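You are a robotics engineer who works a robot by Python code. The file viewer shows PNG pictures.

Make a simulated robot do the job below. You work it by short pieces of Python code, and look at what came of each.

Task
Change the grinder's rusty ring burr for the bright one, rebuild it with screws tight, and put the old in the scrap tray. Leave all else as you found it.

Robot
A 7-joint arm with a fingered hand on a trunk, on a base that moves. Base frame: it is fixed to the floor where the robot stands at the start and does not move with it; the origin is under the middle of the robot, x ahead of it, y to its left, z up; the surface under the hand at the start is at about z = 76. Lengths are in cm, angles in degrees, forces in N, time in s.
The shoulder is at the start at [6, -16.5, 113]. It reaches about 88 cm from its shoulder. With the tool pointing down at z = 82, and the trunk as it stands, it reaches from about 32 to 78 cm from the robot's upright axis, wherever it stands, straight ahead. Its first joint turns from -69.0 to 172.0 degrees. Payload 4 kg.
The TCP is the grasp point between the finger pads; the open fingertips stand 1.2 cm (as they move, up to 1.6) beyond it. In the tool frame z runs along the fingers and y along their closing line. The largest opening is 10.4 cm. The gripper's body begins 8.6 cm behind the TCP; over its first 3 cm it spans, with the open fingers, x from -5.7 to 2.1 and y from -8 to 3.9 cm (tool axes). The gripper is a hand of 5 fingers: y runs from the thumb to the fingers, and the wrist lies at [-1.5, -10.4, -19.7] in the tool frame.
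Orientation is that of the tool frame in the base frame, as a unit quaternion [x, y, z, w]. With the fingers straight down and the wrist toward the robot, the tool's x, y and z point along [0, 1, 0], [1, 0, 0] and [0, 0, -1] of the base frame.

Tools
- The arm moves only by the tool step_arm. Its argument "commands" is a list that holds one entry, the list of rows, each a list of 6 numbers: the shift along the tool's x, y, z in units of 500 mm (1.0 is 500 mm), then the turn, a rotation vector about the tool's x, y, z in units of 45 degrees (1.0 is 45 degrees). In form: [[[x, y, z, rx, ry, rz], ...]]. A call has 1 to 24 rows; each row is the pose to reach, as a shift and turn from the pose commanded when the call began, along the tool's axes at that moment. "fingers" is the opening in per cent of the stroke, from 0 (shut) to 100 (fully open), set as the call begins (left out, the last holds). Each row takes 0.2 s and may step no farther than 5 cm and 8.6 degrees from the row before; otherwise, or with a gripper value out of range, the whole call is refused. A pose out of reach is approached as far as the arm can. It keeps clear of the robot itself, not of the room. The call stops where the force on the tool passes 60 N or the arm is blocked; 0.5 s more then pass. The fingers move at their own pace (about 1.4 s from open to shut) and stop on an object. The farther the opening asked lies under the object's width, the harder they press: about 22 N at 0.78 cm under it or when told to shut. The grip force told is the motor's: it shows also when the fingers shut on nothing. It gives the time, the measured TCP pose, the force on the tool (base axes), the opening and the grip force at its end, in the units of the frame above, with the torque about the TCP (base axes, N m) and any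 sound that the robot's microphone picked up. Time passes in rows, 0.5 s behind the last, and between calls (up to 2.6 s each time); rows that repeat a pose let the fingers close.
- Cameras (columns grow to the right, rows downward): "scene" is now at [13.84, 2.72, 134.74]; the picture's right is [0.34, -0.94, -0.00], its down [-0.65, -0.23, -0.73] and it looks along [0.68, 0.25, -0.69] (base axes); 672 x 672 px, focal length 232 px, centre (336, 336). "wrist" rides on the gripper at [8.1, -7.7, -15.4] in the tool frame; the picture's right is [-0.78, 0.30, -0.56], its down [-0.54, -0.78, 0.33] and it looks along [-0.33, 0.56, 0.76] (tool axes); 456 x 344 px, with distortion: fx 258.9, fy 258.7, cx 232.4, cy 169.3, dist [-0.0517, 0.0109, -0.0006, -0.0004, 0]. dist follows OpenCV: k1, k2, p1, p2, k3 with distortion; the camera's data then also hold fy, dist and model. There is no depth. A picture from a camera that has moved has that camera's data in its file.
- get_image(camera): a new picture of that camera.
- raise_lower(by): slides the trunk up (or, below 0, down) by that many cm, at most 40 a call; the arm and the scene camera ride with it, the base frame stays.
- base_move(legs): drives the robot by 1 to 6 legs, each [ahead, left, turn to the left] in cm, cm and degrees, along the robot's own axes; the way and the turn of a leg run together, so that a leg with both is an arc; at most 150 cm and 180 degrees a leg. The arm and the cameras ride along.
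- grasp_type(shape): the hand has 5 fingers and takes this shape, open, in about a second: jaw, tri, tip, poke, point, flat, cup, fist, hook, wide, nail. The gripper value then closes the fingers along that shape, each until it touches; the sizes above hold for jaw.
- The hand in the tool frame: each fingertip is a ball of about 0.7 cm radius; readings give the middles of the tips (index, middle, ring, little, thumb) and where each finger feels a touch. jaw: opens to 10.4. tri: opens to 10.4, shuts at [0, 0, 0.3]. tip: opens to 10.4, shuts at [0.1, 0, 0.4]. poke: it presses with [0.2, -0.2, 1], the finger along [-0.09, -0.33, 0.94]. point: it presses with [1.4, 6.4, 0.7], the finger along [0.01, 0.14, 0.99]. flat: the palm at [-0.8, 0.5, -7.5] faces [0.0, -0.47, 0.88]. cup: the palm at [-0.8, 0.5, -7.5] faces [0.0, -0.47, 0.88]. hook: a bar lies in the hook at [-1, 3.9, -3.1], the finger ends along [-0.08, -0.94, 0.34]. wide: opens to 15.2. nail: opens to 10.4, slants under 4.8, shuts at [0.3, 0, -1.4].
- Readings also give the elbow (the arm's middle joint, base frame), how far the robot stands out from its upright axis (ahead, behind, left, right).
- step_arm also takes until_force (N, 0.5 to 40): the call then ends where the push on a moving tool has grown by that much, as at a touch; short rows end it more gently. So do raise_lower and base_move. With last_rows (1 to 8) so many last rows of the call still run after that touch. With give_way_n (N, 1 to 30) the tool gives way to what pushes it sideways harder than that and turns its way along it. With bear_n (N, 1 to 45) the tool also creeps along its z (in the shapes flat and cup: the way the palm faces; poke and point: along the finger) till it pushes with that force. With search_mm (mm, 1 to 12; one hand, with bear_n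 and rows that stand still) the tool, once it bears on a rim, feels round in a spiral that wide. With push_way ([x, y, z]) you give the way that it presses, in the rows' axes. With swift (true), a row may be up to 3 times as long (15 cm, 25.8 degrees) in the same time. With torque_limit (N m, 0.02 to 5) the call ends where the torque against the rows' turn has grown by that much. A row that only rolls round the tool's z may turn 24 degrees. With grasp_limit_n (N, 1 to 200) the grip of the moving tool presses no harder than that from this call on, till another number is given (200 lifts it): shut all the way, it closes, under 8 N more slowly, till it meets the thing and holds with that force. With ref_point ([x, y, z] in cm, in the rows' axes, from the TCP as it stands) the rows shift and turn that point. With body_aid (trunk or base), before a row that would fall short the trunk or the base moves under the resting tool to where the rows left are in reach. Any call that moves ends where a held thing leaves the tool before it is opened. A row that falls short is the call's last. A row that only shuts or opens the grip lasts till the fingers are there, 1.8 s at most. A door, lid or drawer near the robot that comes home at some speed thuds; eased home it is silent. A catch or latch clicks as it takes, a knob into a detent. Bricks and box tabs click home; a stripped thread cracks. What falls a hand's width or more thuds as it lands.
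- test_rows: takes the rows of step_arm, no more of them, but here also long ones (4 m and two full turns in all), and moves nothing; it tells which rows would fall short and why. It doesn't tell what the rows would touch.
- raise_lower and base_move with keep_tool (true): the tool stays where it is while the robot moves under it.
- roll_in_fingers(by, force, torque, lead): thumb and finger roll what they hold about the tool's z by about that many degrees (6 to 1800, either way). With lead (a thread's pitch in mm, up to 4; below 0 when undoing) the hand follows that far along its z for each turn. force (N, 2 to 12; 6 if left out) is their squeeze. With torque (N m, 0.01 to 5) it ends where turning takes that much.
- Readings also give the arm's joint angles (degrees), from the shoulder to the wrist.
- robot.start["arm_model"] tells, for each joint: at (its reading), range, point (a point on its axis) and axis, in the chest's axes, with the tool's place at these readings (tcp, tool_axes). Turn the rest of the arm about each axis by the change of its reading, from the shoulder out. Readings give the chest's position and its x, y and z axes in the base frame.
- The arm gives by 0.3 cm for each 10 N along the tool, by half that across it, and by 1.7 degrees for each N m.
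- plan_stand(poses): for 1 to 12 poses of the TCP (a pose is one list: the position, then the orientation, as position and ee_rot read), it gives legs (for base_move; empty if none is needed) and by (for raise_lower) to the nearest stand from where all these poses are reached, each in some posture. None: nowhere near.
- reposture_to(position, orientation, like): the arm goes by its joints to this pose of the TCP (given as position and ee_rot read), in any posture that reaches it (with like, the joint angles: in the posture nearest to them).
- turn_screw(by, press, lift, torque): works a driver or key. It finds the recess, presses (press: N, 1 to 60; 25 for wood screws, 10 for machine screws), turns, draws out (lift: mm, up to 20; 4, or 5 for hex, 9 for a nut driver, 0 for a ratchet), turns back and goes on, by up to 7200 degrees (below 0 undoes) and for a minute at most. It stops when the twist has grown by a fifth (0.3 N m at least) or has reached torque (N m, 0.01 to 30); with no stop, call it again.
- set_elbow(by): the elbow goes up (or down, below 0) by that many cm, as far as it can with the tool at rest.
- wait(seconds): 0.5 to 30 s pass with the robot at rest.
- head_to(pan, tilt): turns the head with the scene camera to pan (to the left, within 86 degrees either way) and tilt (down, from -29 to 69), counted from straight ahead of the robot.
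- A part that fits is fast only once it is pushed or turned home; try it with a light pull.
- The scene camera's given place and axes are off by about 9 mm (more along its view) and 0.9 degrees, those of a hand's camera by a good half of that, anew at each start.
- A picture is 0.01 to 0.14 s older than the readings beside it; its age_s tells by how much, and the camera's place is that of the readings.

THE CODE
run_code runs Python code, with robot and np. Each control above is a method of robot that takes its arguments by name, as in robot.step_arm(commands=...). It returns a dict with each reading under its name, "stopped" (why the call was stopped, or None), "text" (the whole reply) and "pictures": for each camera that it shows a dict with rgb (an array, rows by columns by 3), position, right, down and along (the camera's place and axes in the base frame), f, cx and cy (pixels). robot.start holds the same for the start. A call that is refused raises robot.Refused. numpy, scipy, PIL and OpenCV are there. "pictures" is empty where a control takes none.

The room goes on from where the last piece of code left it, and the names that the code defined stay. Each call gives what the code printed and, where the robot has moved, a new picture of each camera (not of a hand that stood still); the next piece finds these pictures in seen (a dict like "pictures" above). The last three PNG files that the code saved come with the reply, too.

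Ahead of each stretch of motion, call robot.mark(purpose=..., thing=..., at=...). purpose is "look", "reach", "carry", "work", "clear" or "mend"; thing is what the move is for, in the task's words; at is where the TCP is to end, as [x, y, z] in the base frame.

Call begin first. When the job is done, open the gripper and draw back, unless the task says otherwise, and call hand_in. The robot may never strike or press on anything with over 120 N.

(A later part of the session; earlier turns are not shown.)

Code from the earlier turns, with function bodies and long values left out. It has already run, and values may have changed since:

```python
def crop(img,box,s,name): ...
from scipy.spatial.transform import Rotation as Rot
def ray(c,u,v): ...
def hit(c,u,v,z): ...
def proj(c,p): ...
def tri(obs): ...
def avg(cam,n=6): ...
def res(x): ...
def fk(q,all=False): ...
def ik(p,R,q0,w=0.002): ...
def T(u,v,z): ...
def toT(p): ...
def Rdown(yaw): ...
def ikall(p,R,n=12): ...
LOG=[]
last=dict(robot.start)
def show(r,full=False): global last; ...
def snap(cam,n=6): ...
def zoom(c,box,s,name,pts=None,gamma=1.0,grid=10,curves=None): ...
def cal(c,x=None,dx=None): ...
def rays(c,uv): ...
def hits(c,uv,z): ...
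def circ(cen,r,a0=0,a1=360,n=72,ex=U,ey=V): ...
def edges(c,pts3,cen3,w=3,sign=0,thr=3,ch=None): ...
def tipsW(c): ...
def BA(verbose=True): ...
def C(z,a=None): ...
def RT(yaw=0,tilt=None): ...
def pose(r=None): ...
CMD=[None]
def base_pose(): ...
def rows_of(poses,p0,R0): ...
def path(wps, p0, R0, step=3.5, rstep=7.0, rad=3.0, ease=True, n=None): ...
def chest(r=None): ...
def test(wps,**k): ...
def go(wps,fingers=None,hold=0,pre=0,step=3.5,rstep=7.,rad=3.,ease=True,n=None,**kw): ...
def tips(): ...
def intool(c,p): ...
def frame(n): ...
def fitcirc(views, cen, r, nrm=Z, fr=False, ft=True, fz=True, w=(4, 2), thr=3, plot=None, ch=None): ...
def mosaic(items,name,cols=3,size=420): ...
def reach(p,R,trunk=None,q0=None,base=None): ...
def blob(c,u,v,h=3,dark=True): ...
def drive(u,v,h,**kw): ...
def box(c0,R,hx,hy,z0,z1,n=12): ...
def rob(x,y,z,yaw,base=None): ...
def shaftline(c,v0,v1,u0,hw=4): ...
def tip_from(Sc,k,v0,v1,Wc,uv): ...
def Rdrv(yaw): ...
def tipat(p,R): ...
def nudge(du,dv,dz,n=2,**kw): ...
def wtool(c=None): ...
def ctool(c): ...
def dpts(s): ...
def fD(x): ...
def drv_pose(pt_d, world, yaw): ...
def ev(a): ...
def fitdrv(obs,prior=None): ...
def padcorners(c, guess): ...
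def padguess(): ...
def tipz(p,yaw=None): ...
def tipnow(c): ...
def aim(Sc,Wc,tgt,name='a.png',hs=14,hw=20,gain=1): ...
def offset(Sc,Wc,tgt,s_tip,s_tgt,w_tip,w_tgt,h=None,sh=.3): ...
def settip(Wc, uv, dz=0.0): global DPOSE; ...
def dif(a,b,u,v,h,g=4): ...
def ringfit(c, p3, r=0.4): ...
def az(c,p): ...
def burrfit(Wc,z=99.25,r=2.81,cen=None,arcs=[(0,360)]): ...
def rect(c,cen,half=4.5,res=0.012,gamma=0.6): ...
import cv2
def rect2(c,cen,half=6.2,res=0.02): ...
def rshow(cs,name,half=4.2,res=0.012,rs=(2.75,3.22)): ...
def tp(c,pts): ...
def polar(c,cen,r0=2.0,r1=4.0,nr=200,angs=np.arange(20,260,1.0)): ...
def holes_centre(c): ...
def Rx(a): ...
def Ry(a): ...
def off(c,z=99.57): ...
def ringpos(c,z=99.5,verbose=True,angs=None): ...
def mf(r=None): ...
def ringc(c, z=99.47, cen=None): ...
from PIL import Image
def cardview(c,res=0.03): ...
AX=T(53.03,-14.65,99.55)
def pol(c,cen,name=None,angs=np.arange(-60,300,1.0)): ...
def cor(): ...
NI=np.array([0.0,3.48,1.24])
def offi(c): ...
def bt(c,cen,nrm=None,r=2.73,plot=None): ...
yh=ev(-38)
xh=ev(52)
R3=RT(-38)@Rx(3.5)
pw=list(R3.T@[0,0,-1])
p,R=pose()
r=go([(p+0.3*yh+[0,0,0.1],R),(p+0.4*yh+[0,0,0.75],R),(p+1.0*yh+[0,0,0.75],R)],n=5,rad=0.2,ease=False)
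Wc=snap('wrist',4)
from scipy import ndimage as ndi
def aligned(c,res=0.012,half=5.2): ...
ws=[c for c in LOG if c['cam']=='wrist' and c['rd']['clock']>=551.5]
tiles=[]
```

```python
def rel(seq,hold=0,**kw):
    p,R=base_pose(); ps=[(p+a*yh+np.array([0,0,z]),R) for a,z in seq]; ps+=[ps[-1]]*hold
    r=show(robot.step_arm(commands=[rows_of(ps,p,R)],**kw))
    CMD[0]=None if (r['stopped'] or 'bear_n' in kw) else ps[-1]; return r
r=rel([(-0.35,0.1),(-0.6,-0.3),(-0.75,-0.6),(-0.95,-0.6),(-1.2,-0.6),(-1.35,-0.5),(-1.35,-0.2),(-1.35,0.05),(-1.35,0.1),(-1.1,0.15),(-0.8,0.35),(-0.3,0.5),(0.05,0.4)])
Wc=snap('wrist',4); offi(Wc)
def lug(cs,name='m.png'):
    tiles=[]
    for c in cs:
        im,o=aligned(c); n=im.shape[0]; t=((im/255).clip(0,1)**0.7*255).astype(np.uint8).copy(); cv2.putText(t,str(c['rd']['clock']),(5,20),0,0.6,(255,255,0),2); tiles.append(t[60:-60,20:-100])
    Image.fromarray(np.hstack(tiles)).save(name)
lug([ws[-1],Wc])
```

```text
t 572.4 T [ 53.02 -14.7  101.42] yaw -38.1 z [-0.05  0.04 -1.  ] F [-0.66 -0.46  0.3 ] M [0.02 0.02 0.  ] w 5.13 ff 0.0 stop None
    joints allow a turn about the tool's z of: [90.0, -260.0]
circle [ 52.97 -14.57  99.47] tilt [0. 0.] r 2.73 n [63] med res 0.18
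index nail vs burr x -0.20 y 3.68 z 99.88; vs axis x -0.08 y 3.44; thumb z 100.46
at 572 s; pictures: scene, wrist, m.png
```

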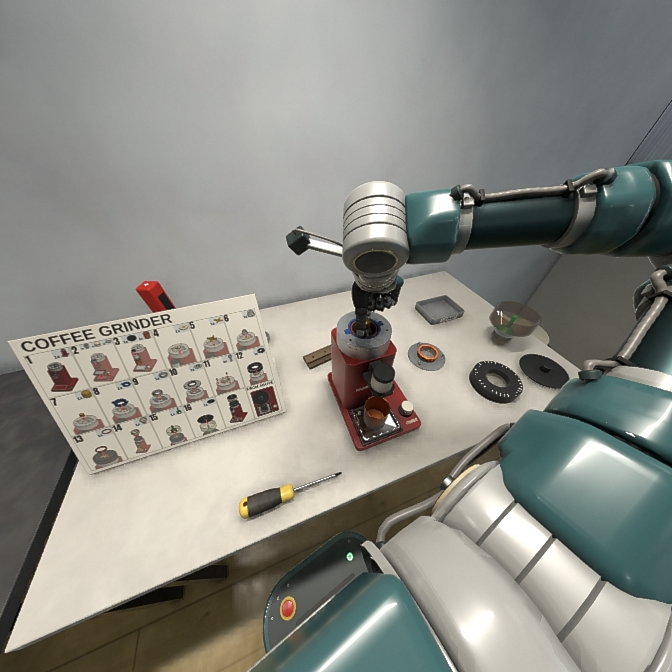

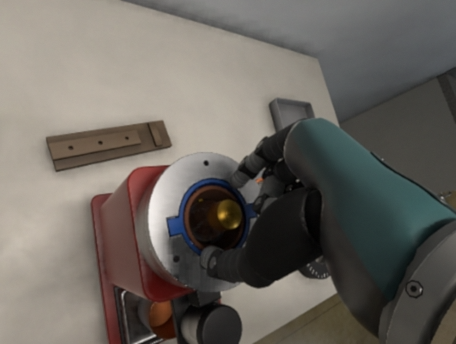

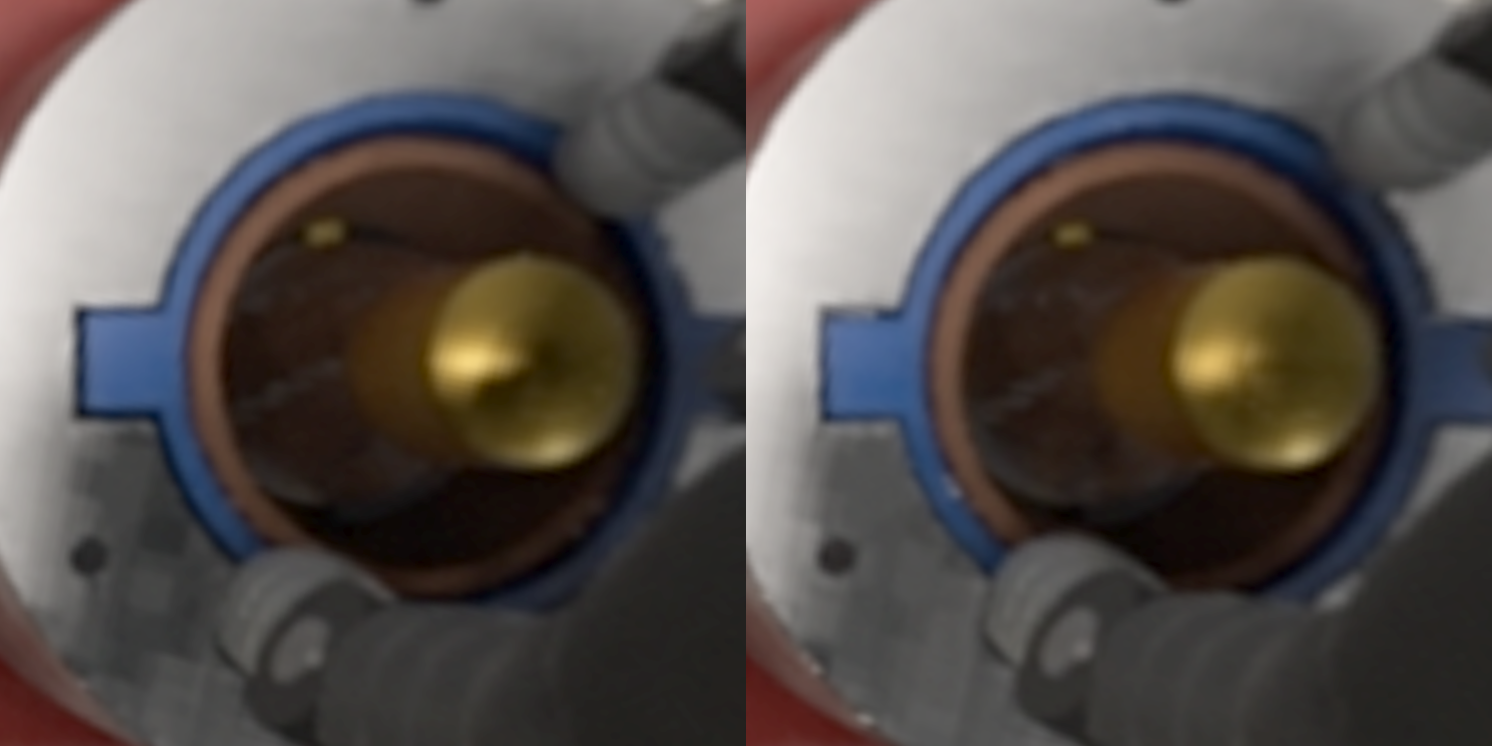

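```python
r=rel([(-0.1,-0.3),(-0.12,-0.6),(-0.14,-0.72),(-0.2,-0.75),(-0.27,-0.8),(-0.34,-0.85),(-0.42,-0.9),(-0.5,-0.95)],hold=3); mf(r)
Wc=snap('wrist',3); offi(Wc); tips()
lug([Wc])
```

```text
t 574.7 T [ 52.86 -14.53 101.05] yaw -38.2 z [-0.04  0.03 -1.  ] F [ 1.38 -1.76  9.8 ] M [-0.24 -0.35 -0.03] w 5.46 ff 0.0 stop None
    mean force: [2.09, -1.22, 10.24]
    touch: [[0.28, 3.82, 1.26], -, -, -, -]
    joints allow a turn about the tool's z of: [90.0, -260.0]
mean force x -0.7 y 2.3 z 10.2
circle [ 52.83 -14.82  99.47] tilt [0. 0.] r 2.73 n [50] med res 0.18
index nail vs burr x 0.11 y 3.61 z 99.54; vs axis x -0.05 y 3.41; thumb z 100.03
tips [[-0.02, 3.49, 0.46], [-0.83, -0.38, -4.86], [-2.54, -0.79, -5.52], [-3.68, -0.84, -6.14], [0.05, -3.42, 0.34]] q [-14.4, 117.0, 31.4, 135.9, 85.4, -90.0, 105.4] elbow [ 28.8  -37.3  125.15] trunkz 109.81
at 575 s; pictures: scene, wrist, m.png
```

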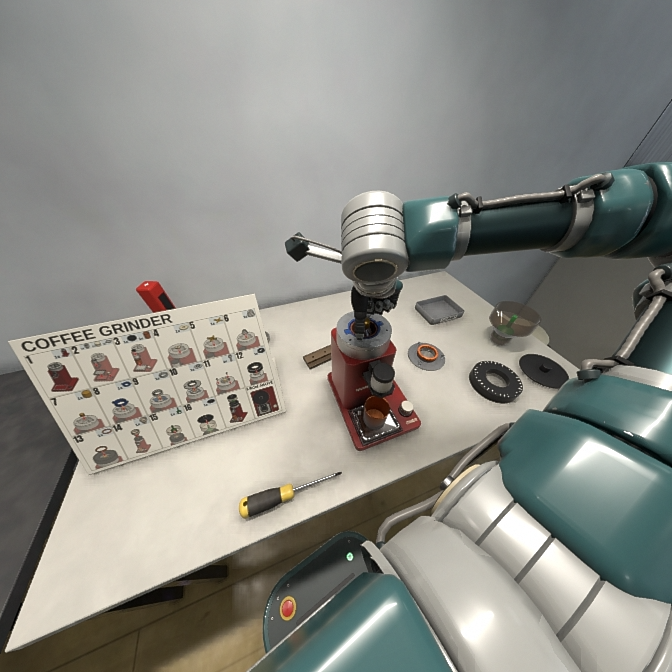

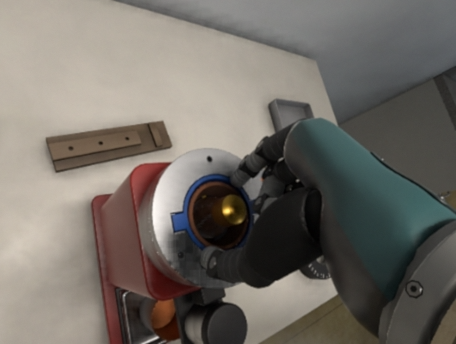

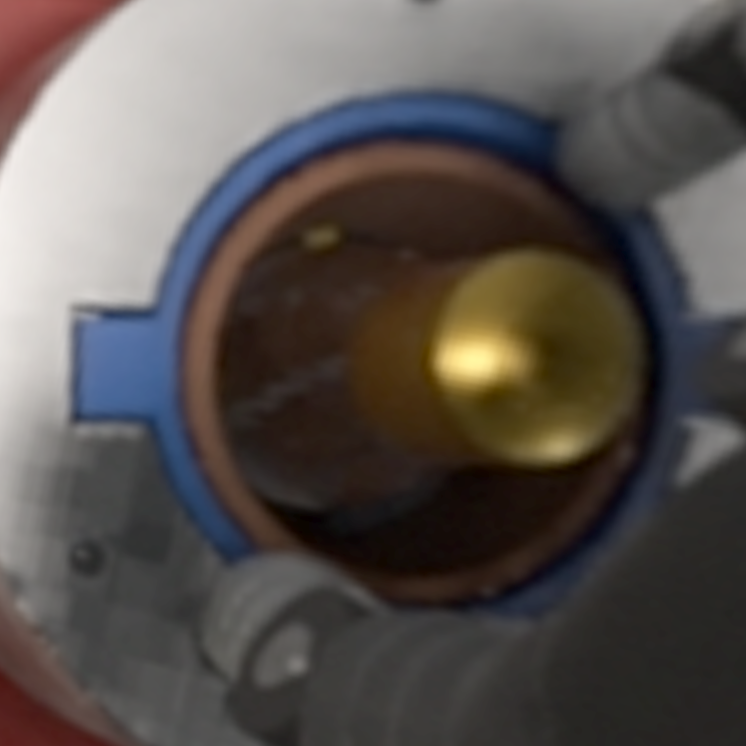

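```python
r=rel([(-0.12,0.03),(-0.24,0.03),(-0.34,0.0),(-0.44,-0.03)],hold=3); mf(r)
Wc=snap('wrist',3); offi(Wc); tips()
lug([Wc])
```

```text
t 576.4 T [ 52.38 -14.22 100.65] yaw -38.1 z [-0.05  0.04 -1.  ] F [ 0.62 -1.95  3.5 ] M [-0.12 -0.1  -0.03] w 5.14 ff 0.1 stop None
    mean force: [1.9, -0.24, 3.93]
    touch: [[-0.04, 3.31, 1.03], -, -, -, -]
    joints allow a turn about the tool's z of: [90.0, -260.0]
mean force x 0.2 y 1.9 z 3.9
circle [ 52.92 -14.68  99.47] tilt [-0.  0.] r 2.73 n [57] med res 0.19
index nail vs burr x -0.05 y 2.85 z 99.22; vs axis x -0.05 y 2.65; thumb z 99.67
tips [[0.02, 3.31, 0.35], [-0.83, -0.38, -4.86], [-2.54, -0.79, -5.52], [-3.68, -0.84, -6.14], [0.05, -3.42, 0.34]] q [-14.6, 117.2, 31.5, 136.5, 86.1, -89.9, 106.0] elbow [ 29.16 -37.51 125.02] trunkz 109.8
at 576 s; pictures: scene, wrist, m.png
```

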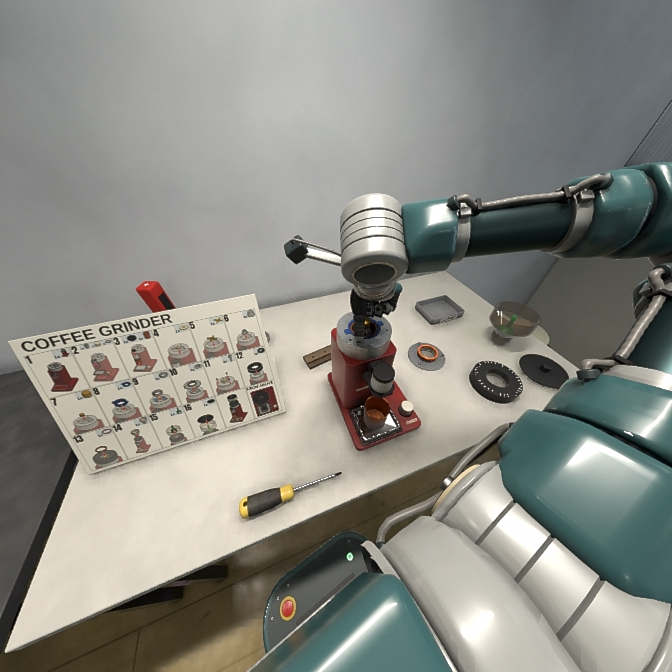

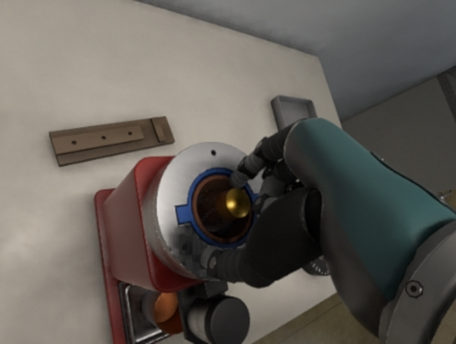

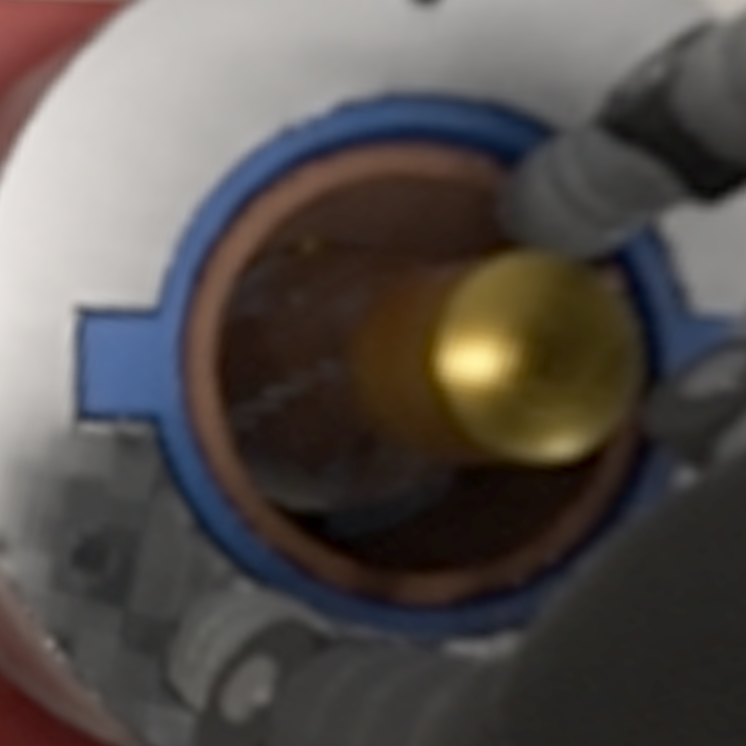

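```python
sel=[LOG[144],LOG[104],Wc,LOG[92],LOG[30]]
its=[]
for c in sel:
    cc=cal(c); t=np.array(c['tips'][0]); print(c['rd']['gripper_width'],c['rd']['shape'],t)
    cur=[]
    for al in (15,30,45):
        d=np.array([0,np.sin(np.radians(al)),-np.cos(np.radians(al))])
        cur.append(proj(cc,np.array([c['tcp']+c['R']@(t+d*s) for s in np.linspace(0,3,13)])))
    q=cur[0][0]; its.append((c,q[0]+15,q[1]-12,34,None,cur))
mosaic(its,'m.png',cols=3,size=500)
```

```text
2.28 tip [-0.01  1.91  0.38]
4.33 tip [-0.01  2.91  0.41]
5.14 tip [0.02 3.31 0.35]
7.9 tri [0.9 4.6 0.4]
14.58 wide [ 0.64  7.82 -1.06]
at 576 s; pictures: m.png
```

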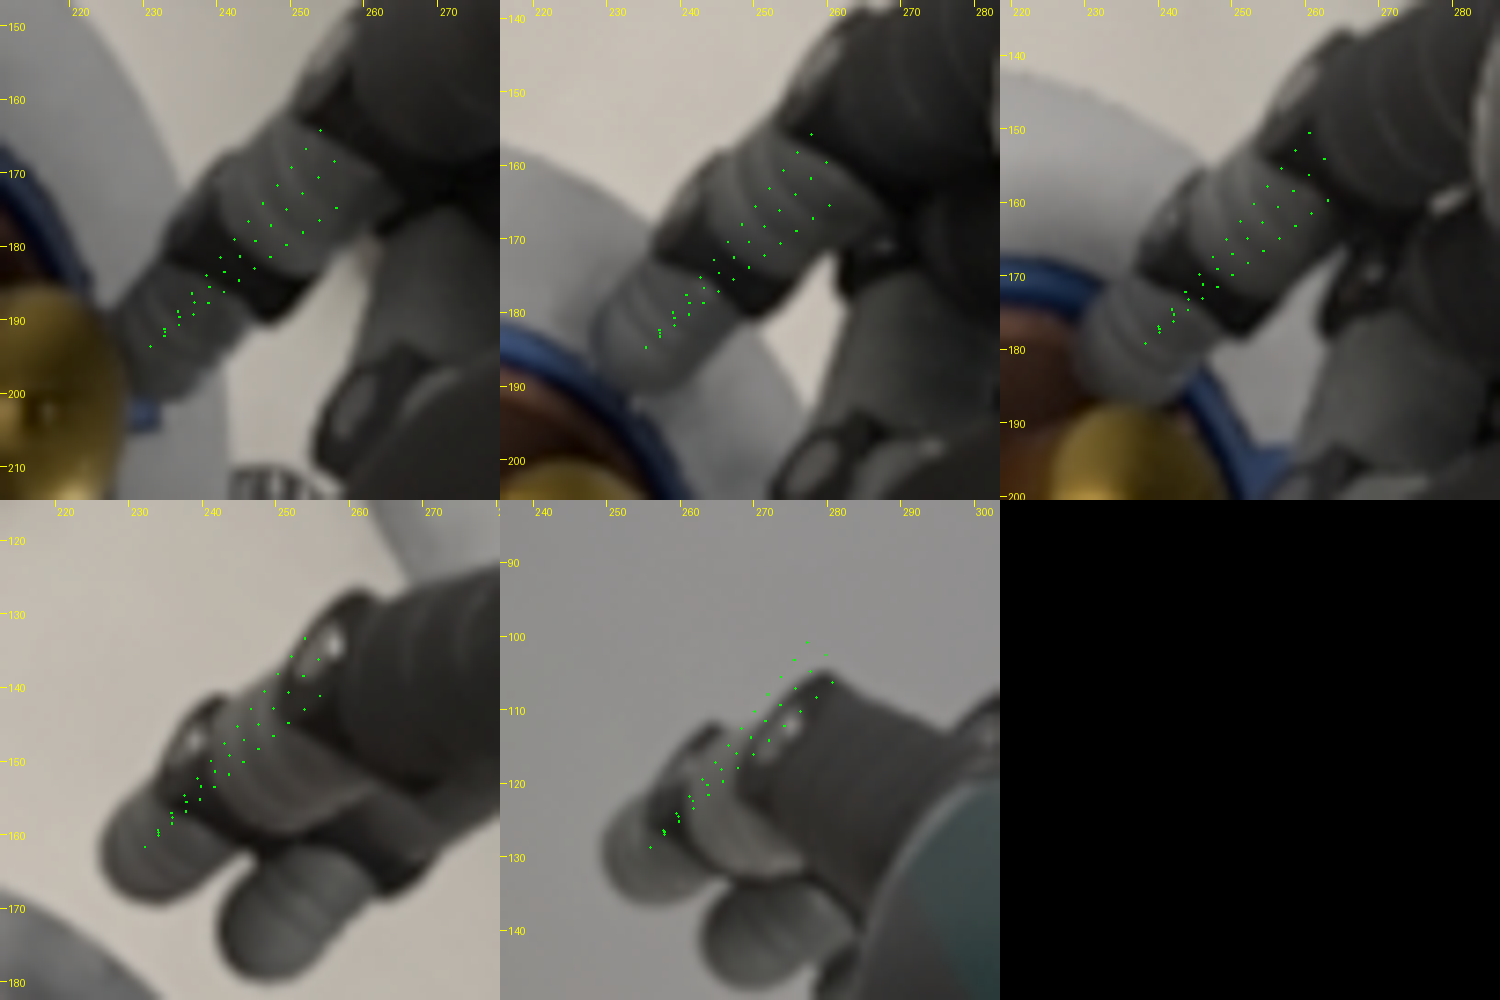

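```python
def NIw(pct): return np.array([0.3,0.66+0.0573*pct,1.24])
def NTw(pct): return np.array([0.0,-(0.8+0.0525*pct),0.3])      # thumb ball
def RH(yaw,pitch,roll): return RT(yaw)@Rx(pitch)@Ry(-roll)
ST=dict(cmd=CMD[0],pct=50.)
PC0=ST['cmd'][0]+ST['cmd'][1]@NIw(50)
print('commanded corner vs axis',(PC0-AX)@yh,(PC0-AX)@xh,(PC0-AX)[2])
def rep():
    p,R=pose(); t=np.array(last['fingertips']); f=lambda q:np.array([(q-AX)@yh,(q-AX)@xh,(q-AX)[2]]).round(2)
    tt=last.get('touch') or [None]*5
    print('   index ball',f(p+R@t[0]),'touch',None if tt[0] is None else f(p+R@np.array(tt[0])),'| thumb ball',f(p+R@t[4]),'touch',None if tt[4] is None else f(p+R@np.array(tt[4])))
    for l in last['text'].split('\n'):
        if l.startswith('mean force'):
            F=np.array(eval(l.split(':')[1])); print('   F (yh,xh,z) %.1f %.1f %.1f'%(F@yh,F@xh,F[2]))
def hk(seq,pct=None,hold=3,piv=NIw,**kw):
    # seq: (y,x,z of the commanded pivot vs the axis, yaw,pitch,roll)
    if pct is not None: kw['fingers']=float(pct); ST['pct']=pct
    ps=[]
    for y,x,z,a,b,c in seq:
        R=RH(a,b,c); ps.append((AX+y*yh+x*xh+[0,0,z]-R@piv(ST['pct']),R))
    ps+=[ps[-1]]*hold
    r=show(robot.step_arm(commands=[rows_of(ps,*ST['cmd'])],**kw))
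    ST['cmd']=pose() if r['stopped'] else ps[-1]; ST['last']=seq[-1]; CMD[0]=ST['cmd']; rep(); return r
def lin(b,n,a=None):
    a=np.array(ST['last'] if a is None else a,float); b=np.array(b,float); return [tuple(a+(b-a)*k/n) for k in range(1,n+1)]
y0,x0,z0=(PC0-AX)@yh,(PC0-AX)@xh,(PC0-AX)[2]
robot.mark(purpose='work',thing='rusty ring burr',at=list(map(float,pose()[0]+[0,0,1.0])))
r=hk([(y0,x0,z0-0.08,-38,4,0)],pct=43,hold=1)
r=hk([(y0-0.33,x0,z0-0.1,-38,4.5,0)],pct=36)
```

```text
commanded corner vs axis 2.5398128271761267 0.3131667997464856 -0.2730233657846952
t 577.3 T [ 52.79 -14.45 100.5 ] yaw -38.0 z [-0.06  0.04 -1.  ] F [0.8  0.29 2.7 ] M [-0.04 -0.07  0.04] w 4.48 ff 0.0 stop None
    touch: [[0.01, 3.03, 1.06], -, -, -, [-0.03, -2.56, 0.87]]
    joints allow a turn about the tool's z of: [90.0, -260.0]
   index ball [ 2.7  -0.04  0.27] touch [ 2.63  0.02 -0.32] | thumb ball [-3.2   0.04  0.87] touch [-2.93 -0.03  0.26]
t 578.8 T [ 52.86 -14.46 100.51] yaw -38.1 z [-0.06  0.05 -1.  ] F [ 1.96 -1.48  7.2 ] M [-0.09 -0.08 -0.05] w 3.96 ff 6.5 stop None
    mean force: [1.93, -0.47, 6.51]
    touch: [[-0.05, 2.94, 1.01], -, -, -, [-0.31, -2.63, 0.94]]
    joints allow a turn about the tool's z of: [90.0, -260.0]
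   index ball [2.52 0.02 0.33] touch [ 2.6  -0.01 -0.27] | thumb ball [-2.87  0.11  1.02] touch [-2.95 -0.25  0.22]
   F (yh,xh,z) 2.0 -0.0 6.5
at 579 s; pictures: scene, wrist
```

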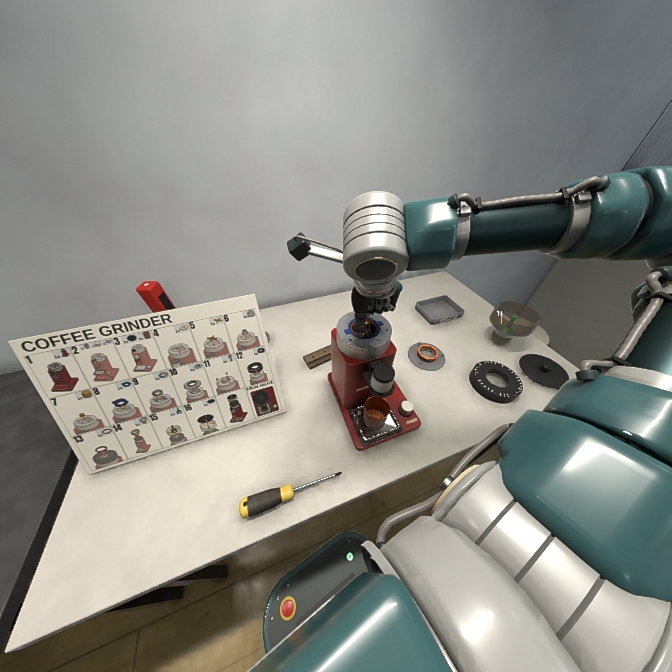

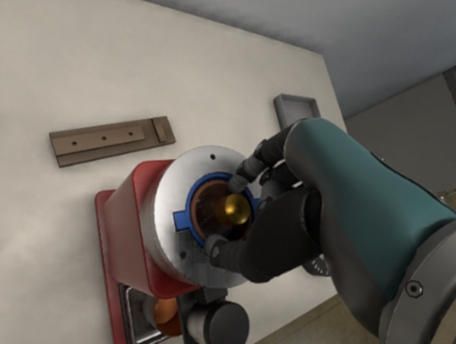

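```python
Wc=snap('wrist',8); tips()
zoom(Wc,(160,150,280,270),7.5,'z1.png',gamma=0.7,grid=20)
lug([LOG[-2],Wc])
ce,nb,_=bt(Wc,T(52.95,-14.7,99.5))
for c in LOG[-8:-1]:
    if c['cam']=='wrist': print(c['rd']['clock'],end=' '); bt(c,T(52.95,-14.7,99.5))
```

```text
tips [[-0.02, 2.81, 0.42], [-0.94, -0.43, -5.57], [-2.52, -0.62, -6.2], [-3.62, -0.66, -6.9], [0.06, -2.62, 0.14]] q [-14.7, 116.4, 31.0, 135.3, 86.1, -89.5, 104.6] elbow [ 28.79 -37.83 124.65] trunkz 109.8
circle [ 52.97 -14.66  99.67] tilt [5.2 2.2] r 2.73 n [64] med res 0.19
561.3 circle [ 52.88 -14.41 100.09] tilt [ 0.2 -0.9] r 2.73 n [87] med res 0.08
563.9 circle [ 53.05 -14.35 100.05] tilt [-0.7 -1.7] r 2.73 n [68] med res 0.10
565.8 circle [ 53.02 -14.43  99.9 ] tilt [ 3.9 -0.8] r 2.73 n [82] med res 0.11
569.0 circle [ 52.93 -14.47  99.82] tilt [ 1.5 -0.3] r 2.73 n [74] med res 0.15
572.4 circle [ 52.9  -14.34  99.96] tilt [ 1.4 -0.7] r 2.73 n [73] med res 0.10
574.7 circle [ 52.83 -14.44  99.89] tilt [1.8 0.4] r 2.73 n [83] med res 0.21
576.4 circle [ 52.97 -14.35  99.88] tilt [ 4.1 -0.5] r 2.73 n [79] med res 0.11
at 579 s; pictures: z1.png, m.png
```

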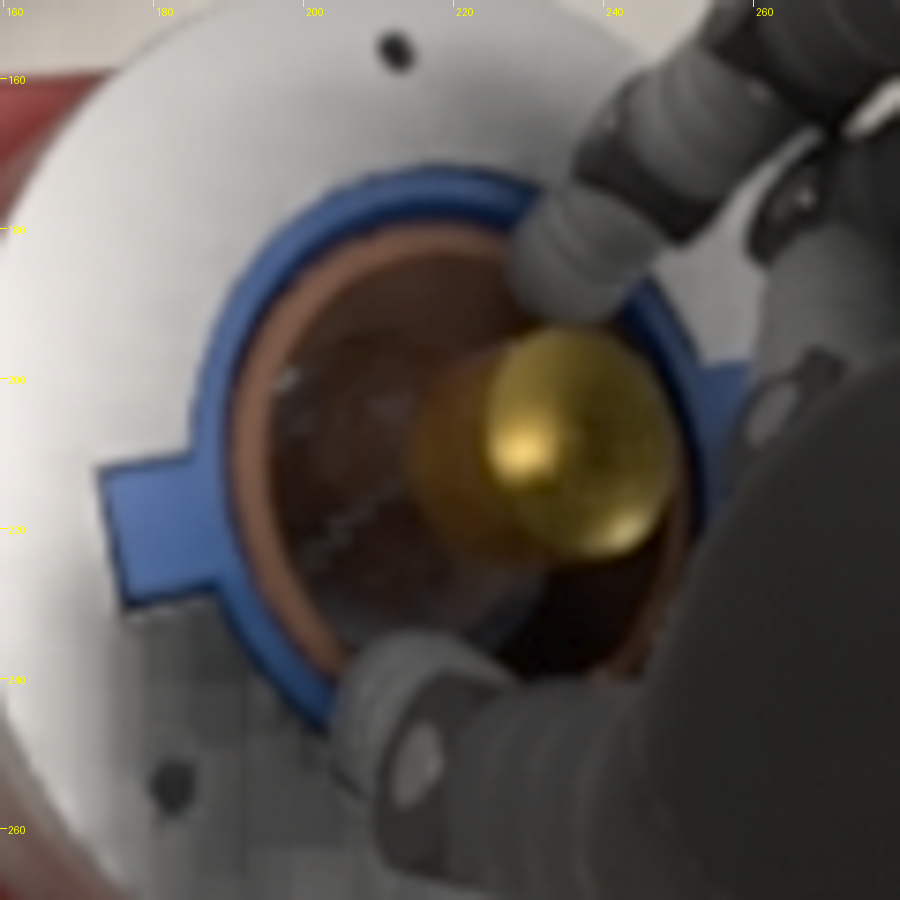

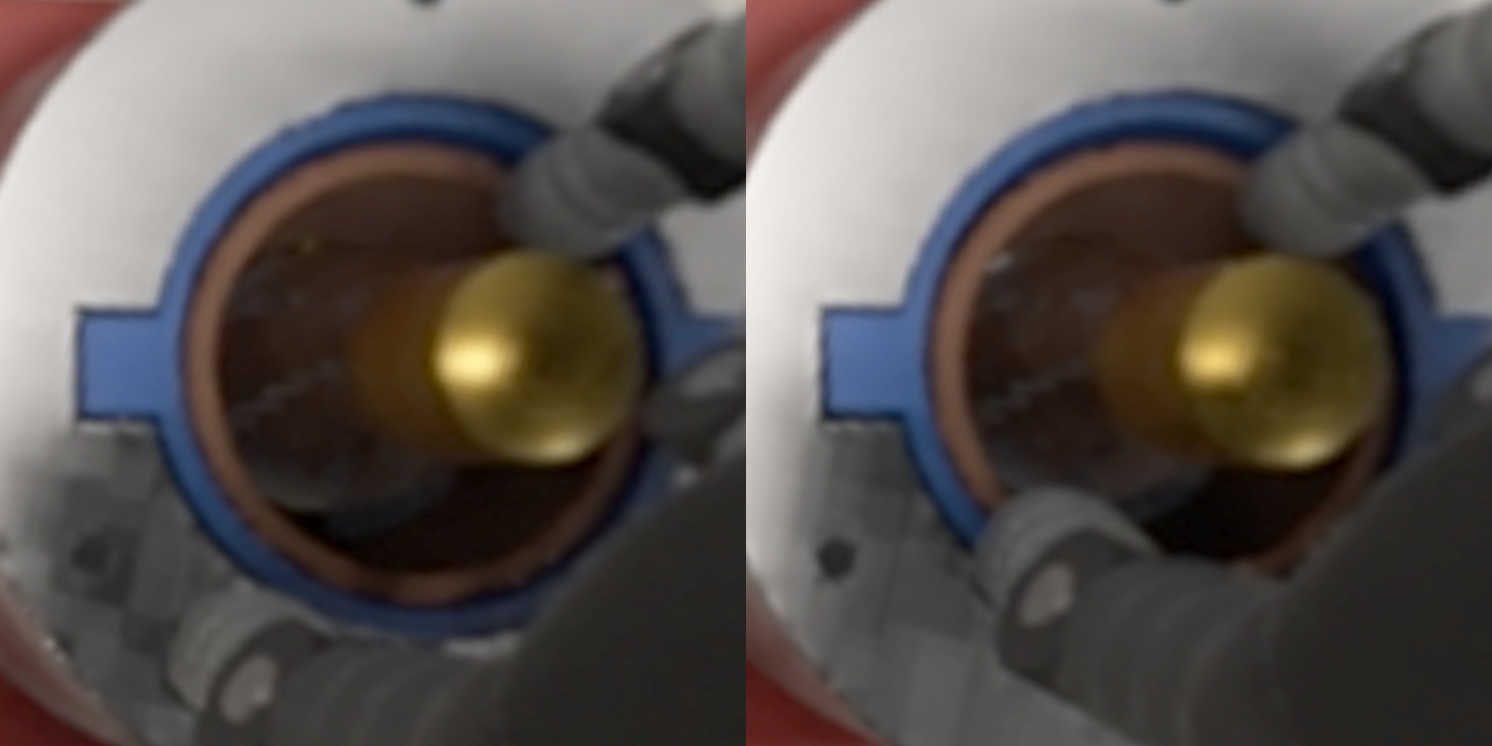

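```python
y1,x1,z1=ST['last'][:3]
robot.mark(purpose='carry',thing='rusty ring burr',at=list(map(float,pose()[0]+[0,0,0.7])))
r=hk([ST['last']]+lin((y1+0.2,x1,z1+1.15,-38,0.5,0),5),hold=2,fingers=20.,grasp_limit_n=7)
Wc=snap('wrist',3); tips()
zoom(Wc,(160,150,280,270),7.5,'z1.png',gamma=0.7,grid=20)
ce,nb,_=bt(Wc,T(52.95,-14.7,100.2))
```

```text
t 580.3 T [ 52.77 -14.54 100.83] yaw -37.9 z [-0.04  0.03 -1.  ] F [ 0.73 -0.79 -1.2 ] M [-0.02 -0.04  0.  ] w 3.92 ff 6.9 stop stopped in row 6: the held thing left the tool; the commanded pose is now the measured one
    touch: [[-0.1, 2.92, 1.23], -, -, -, [-0.48, -2.81, 1.16]]
    joints allow a turn about the tool's z of: [90.0, -260.0]
    stopped in row 6: the held thing left the tool; the commanded pose is now the measured one
   index ball [2.48 0.05 0.73] touch [ 2.59 -0.17 -0.08] | thumb ball [-2.93 -0.05  1.16] touch [-3.13 -0.56  0.25]
tips [[0.12, 2.78, 0.42], [-0.79, -0.23, -5.89], [-2.57, -0.41, -6.63], [-3.74, -0.48, -7.12], [0.03, -2.65, 0.24]] q [-14.2, 116.9, 30.9, 136.3, 85.0, -89.8, 105.4] elbow [ 29.01 -37.4  124.97] trunkz 109.8
circle [ 52.92 -14.65  99.89] tilt [2.6 3.1] r 2.73 n [66] med res 0.17
at 582 s; pictures: scene, wrist, z1.png
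```

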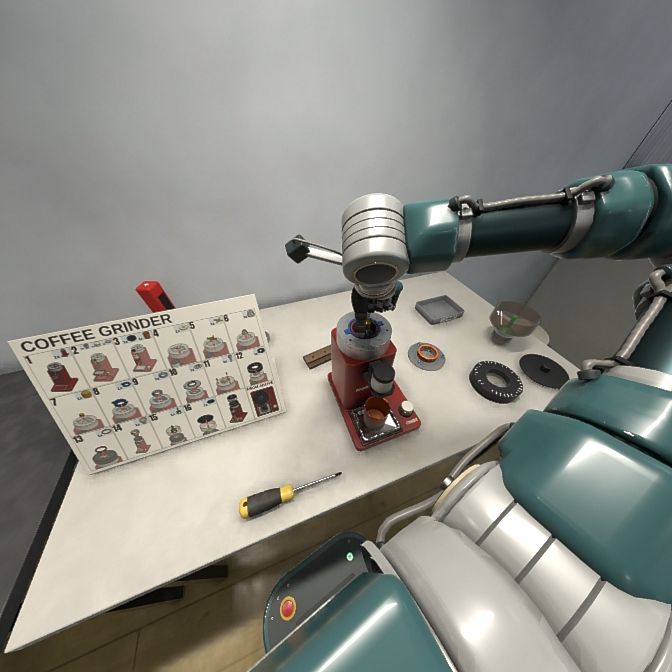

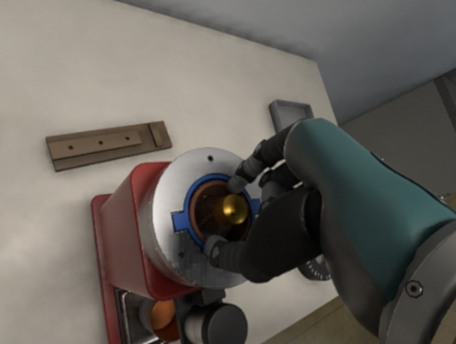

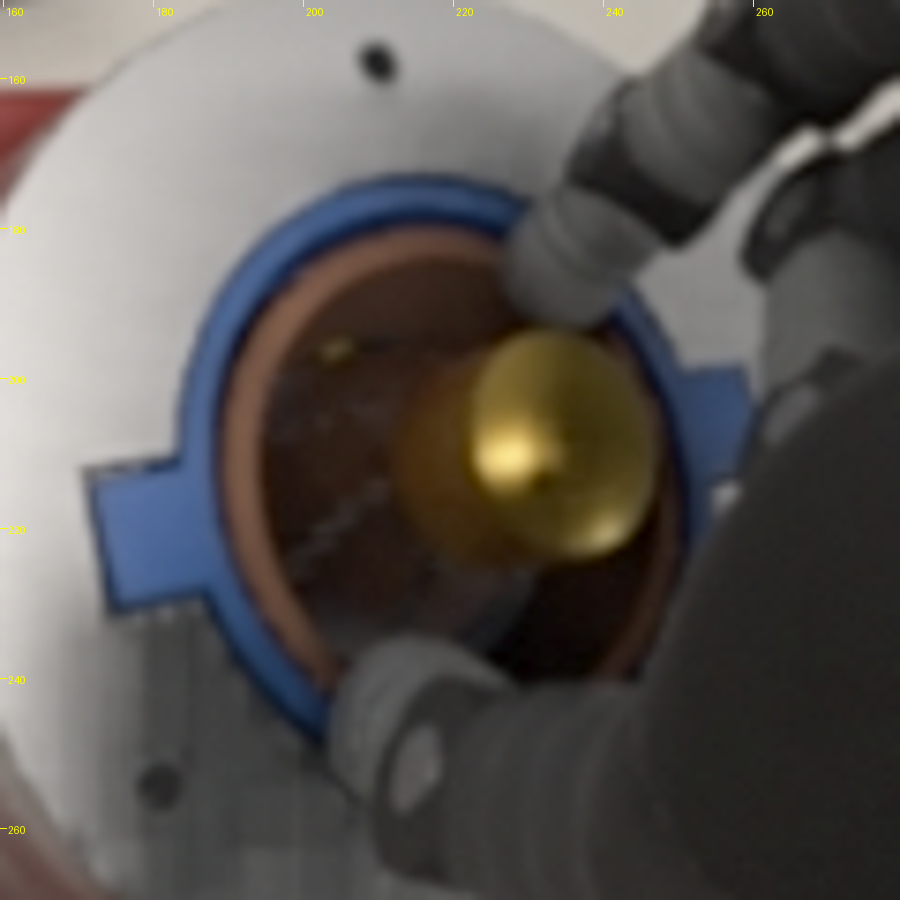

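```python
def sync(piv=NIw):
    p,R=pose(); ST['cmd']=(p,R); q=p+R@piv(ST['pct'])-AX
    yaw=np.degrees(np.arctan2(R[1,1],R[0,1]))-25.3
    e=Rot.from_matrix(RT(yaw).T@R).as_euler('XYZ',degrees=True)
    ST['last']=(q@yh,q@xh,q[2],yaw,e[0],-e[1]); print('sync',np.round(ST['last'],2),e.round(1))
sync()
y1,x1,z1,a1,b1,c1=ST['last']
r=hk(lin((y1+0.03,x1,z1+1.25,a1,0,c1),6),hold=2)
Wc=snap('wrist',3); tips()
zoom(Wc,(155,150,275,270),7.5,'z1.png',gamma=0.7,grid=20)
ce,nb,_=bt(Wc,T(52.95,-14.7,101.0))
```

```text
sync [  2.39   0.23  -0.08 -37.89   2.6    0.12] [ 2.6 -0.1 -0. ]
t 586.3 T [ 52.83 -14.6  101.9 ] yaw -38.1 z [ 0. -0. -1.] F [ 2.67 -1.6   0.8 ] M [-0.04  0.01  0.  ] w 2.24 ff 5.1 stop None
    mean force: [3.55, -0.41, -0.02]
    touch: [[-0.12, 1.37, 0.56], -, -, -, [0.08, -0.81, 0.58]]
    joints allow a turn about the tool's z of: [90.0, -260.0]
   index ball [ 1.61 -0.05  1.96] touch [ 1.18 -0.2   1.79] | thumb ball [-1.41 -0.04  2.23] touch [-1.   -0.    1.77]
   F (yh,xh,z) 3.6 0.4 -0.0
tips [[0.03, 1.8, 0.4], [-0.74, -0.25, -5.94], [-2.44, -0.41, -6.5], [-3.74, -0.48, -7.12], [0.04, -1.22, 0.12]] q [-12.9, 118.3, 31.7, 137.2, 84.5, -90.8, 106.7] elbow [ 28.69 -37.01 126.25] trunkz 109.72
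circle [ 52.74 -14.38 100.11] tilt [1.4 0.1] r 2.73 n [56] med res 0.09
at 586 s; pictures: scene, wrist, z1.png
```

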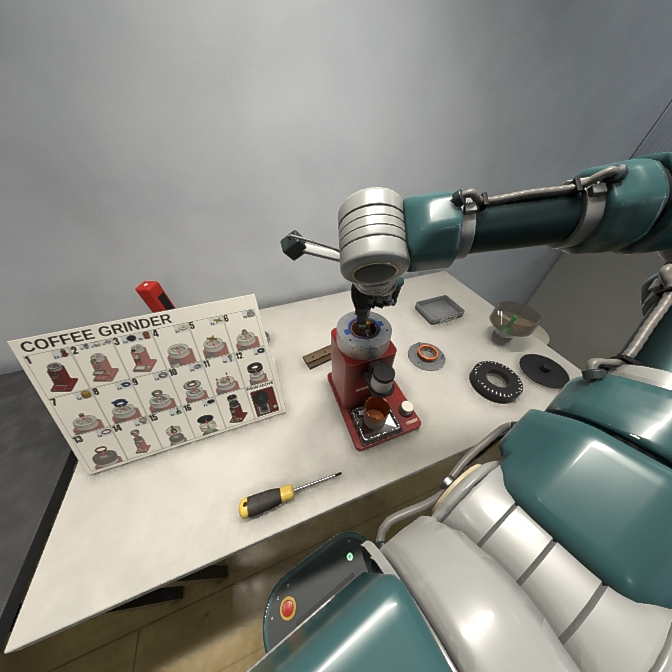

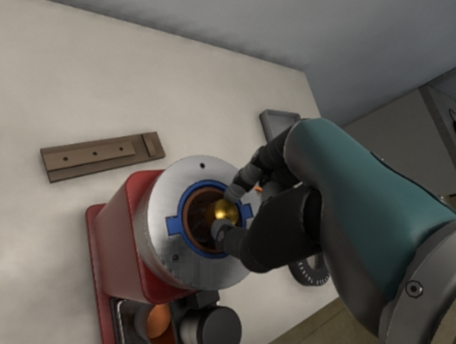

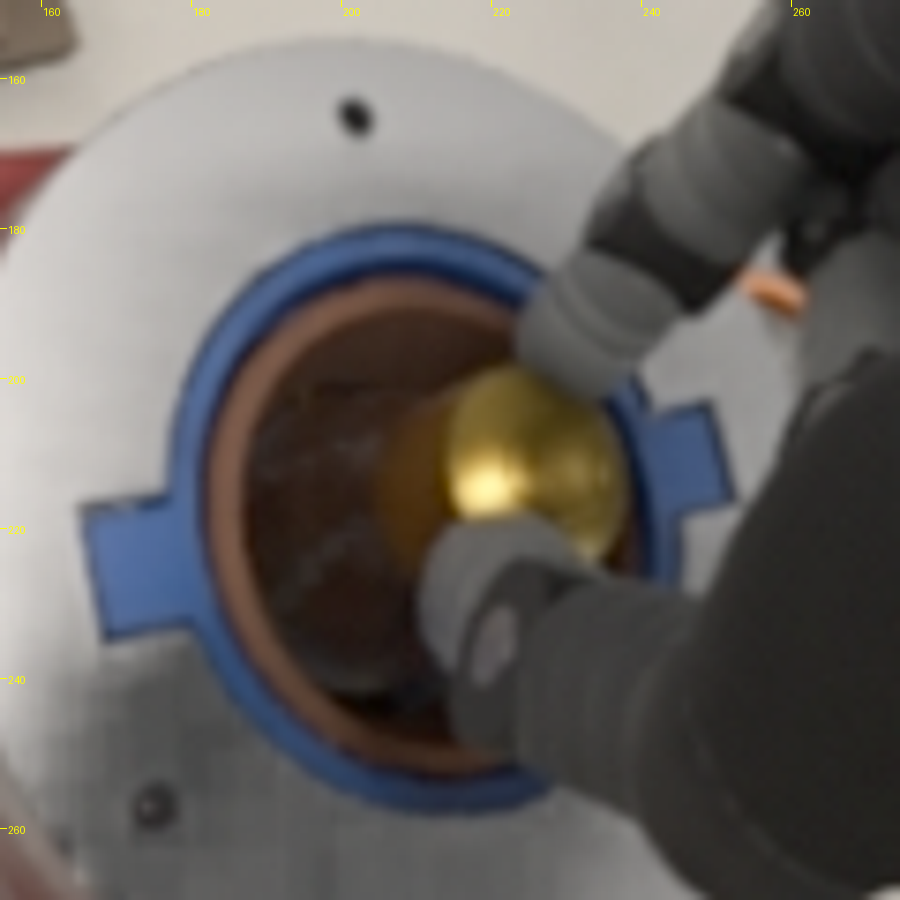

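```python
sel=[c for c in LOG if c['cam']=='wrist' and c['rd']['clock'] in (572.4,574.7,576.4,578.8,580.3,586.3)]
rows=[]
for c in sel:
    im,o=aligned(c); n=im.shape[0]; res=0.012
    angs=np.arange(-20,200,0.5); rr=np.linspace(1.9,3.9,200); a=np.radians(angs)
    X=n/2-(rr[:,None]*np.sin(a)[None]+0.05)/res; Y=n/2-rr[:,None]*np.cos(a)[None]/res
    t=cv2.remap(im,X.astype(np.float32),Y.astype(np.float32),cv2.INTER_LINEAR)
    t=((t/255).clip(0,1)**0.6*255).astype(np.uint8); t=cv2.resize(t,(1320,200))
    for r_ in (2.3,2.72,3.3): 
        y=int((r_-1.9)*100); t[y,::8]=(255,255,0)
    cv2.putText(t,str(c['rd']['clock']),(5,20),0,0.6,(255,255,0),2)
    for k,a_ in enumerate(angs):
        if a_%30==0: cv2.putText(t,str(int(a_)),(k*3,195),0,0.45,(255,0,0),1)
    rows.append(t)
Image.fromarray(np.vstack(rows)).save('p.png')
```

```text
at 586 s; pictures: p.png
```

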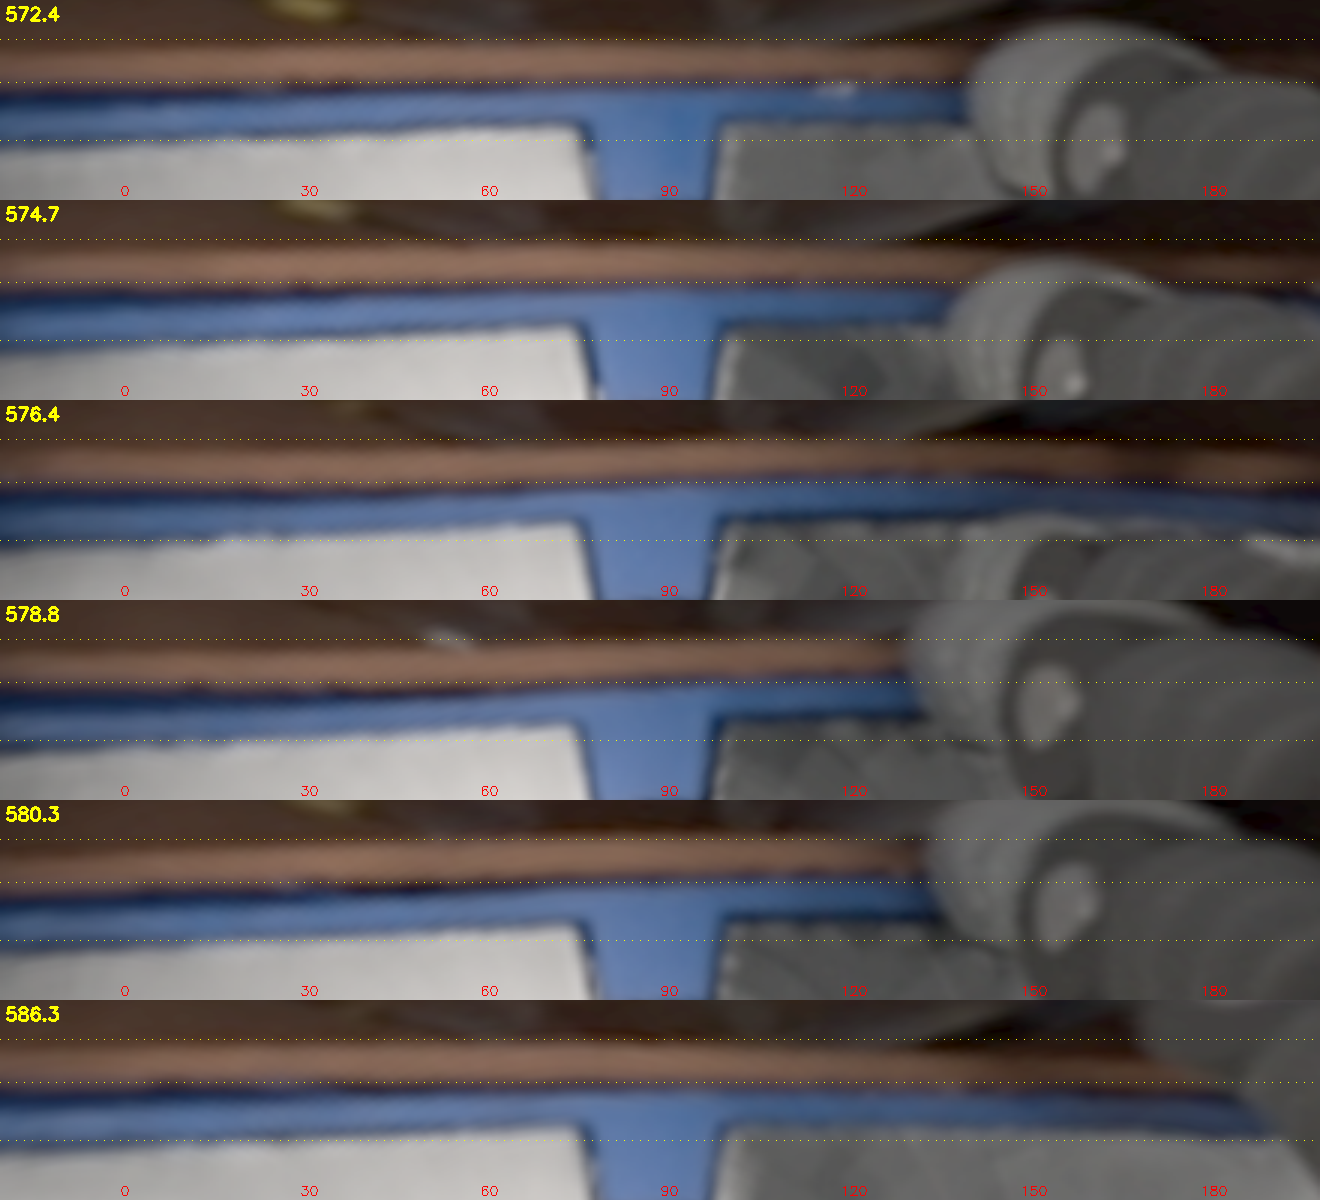

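```python
yh=ev(-13); xh=ev(77)
ST['pct']=46; sync()
robot.mark(purpose='mend',thing='rusty ring burr',at=list(map(float,AX+[0,0,1.4])))
p,R=pose(); R3=RH(-13,3.5,0); pt=AX+2.8*yh+0.3*xh+[0,0,0.35]-R3@NIw(46)
CMD[0]=None
r=go([(p,R),(pt,R3)],pre=2,fingers=46,grasp_limit_n=200,rstep=6,hold=1) if False else go([(pt,R3)],pre=2,fingers=46,grasp_limit_n=200,rstep=6,hold=1)
ST['cmd']=CMD[0]; ST['last']=(2.8,0.3,0.35,-13,3.5,0)
Wc=snap('wrist',4); offi(Wc); rep()
lug([Wc])
```

```text
sync [  2.91  -1.12   1.12 -38.05  -0.16  -0.02] [-0.2  0.  -0. ]
t 589.5 T [ 52.45 -14.39 101.31] yaw -12.7 z [-0.06  0.01 -1.  ] F [-0.36 -0.05  0.  ] M [-0.01 -0.    0.  ] w 4.81 ff 0.1 stop None
    joints allow a turn about the tool's z of: [120.0, -230.0]
circle [ 52.99 -14.88  99.47] tilt [0. 0.] r 2.73 n [35] med res 0.24
index nail vs burr x 0.19 y 2.71 z 99.82; vs axis x 0.06 y 2.58; thumb z 100.34
   index ball [2.44 0.05 1.15] touch None | thumb ball [-3.79  0.12  1.64] touch None
at 590 s; pictures: scene, wrist, m.png
```

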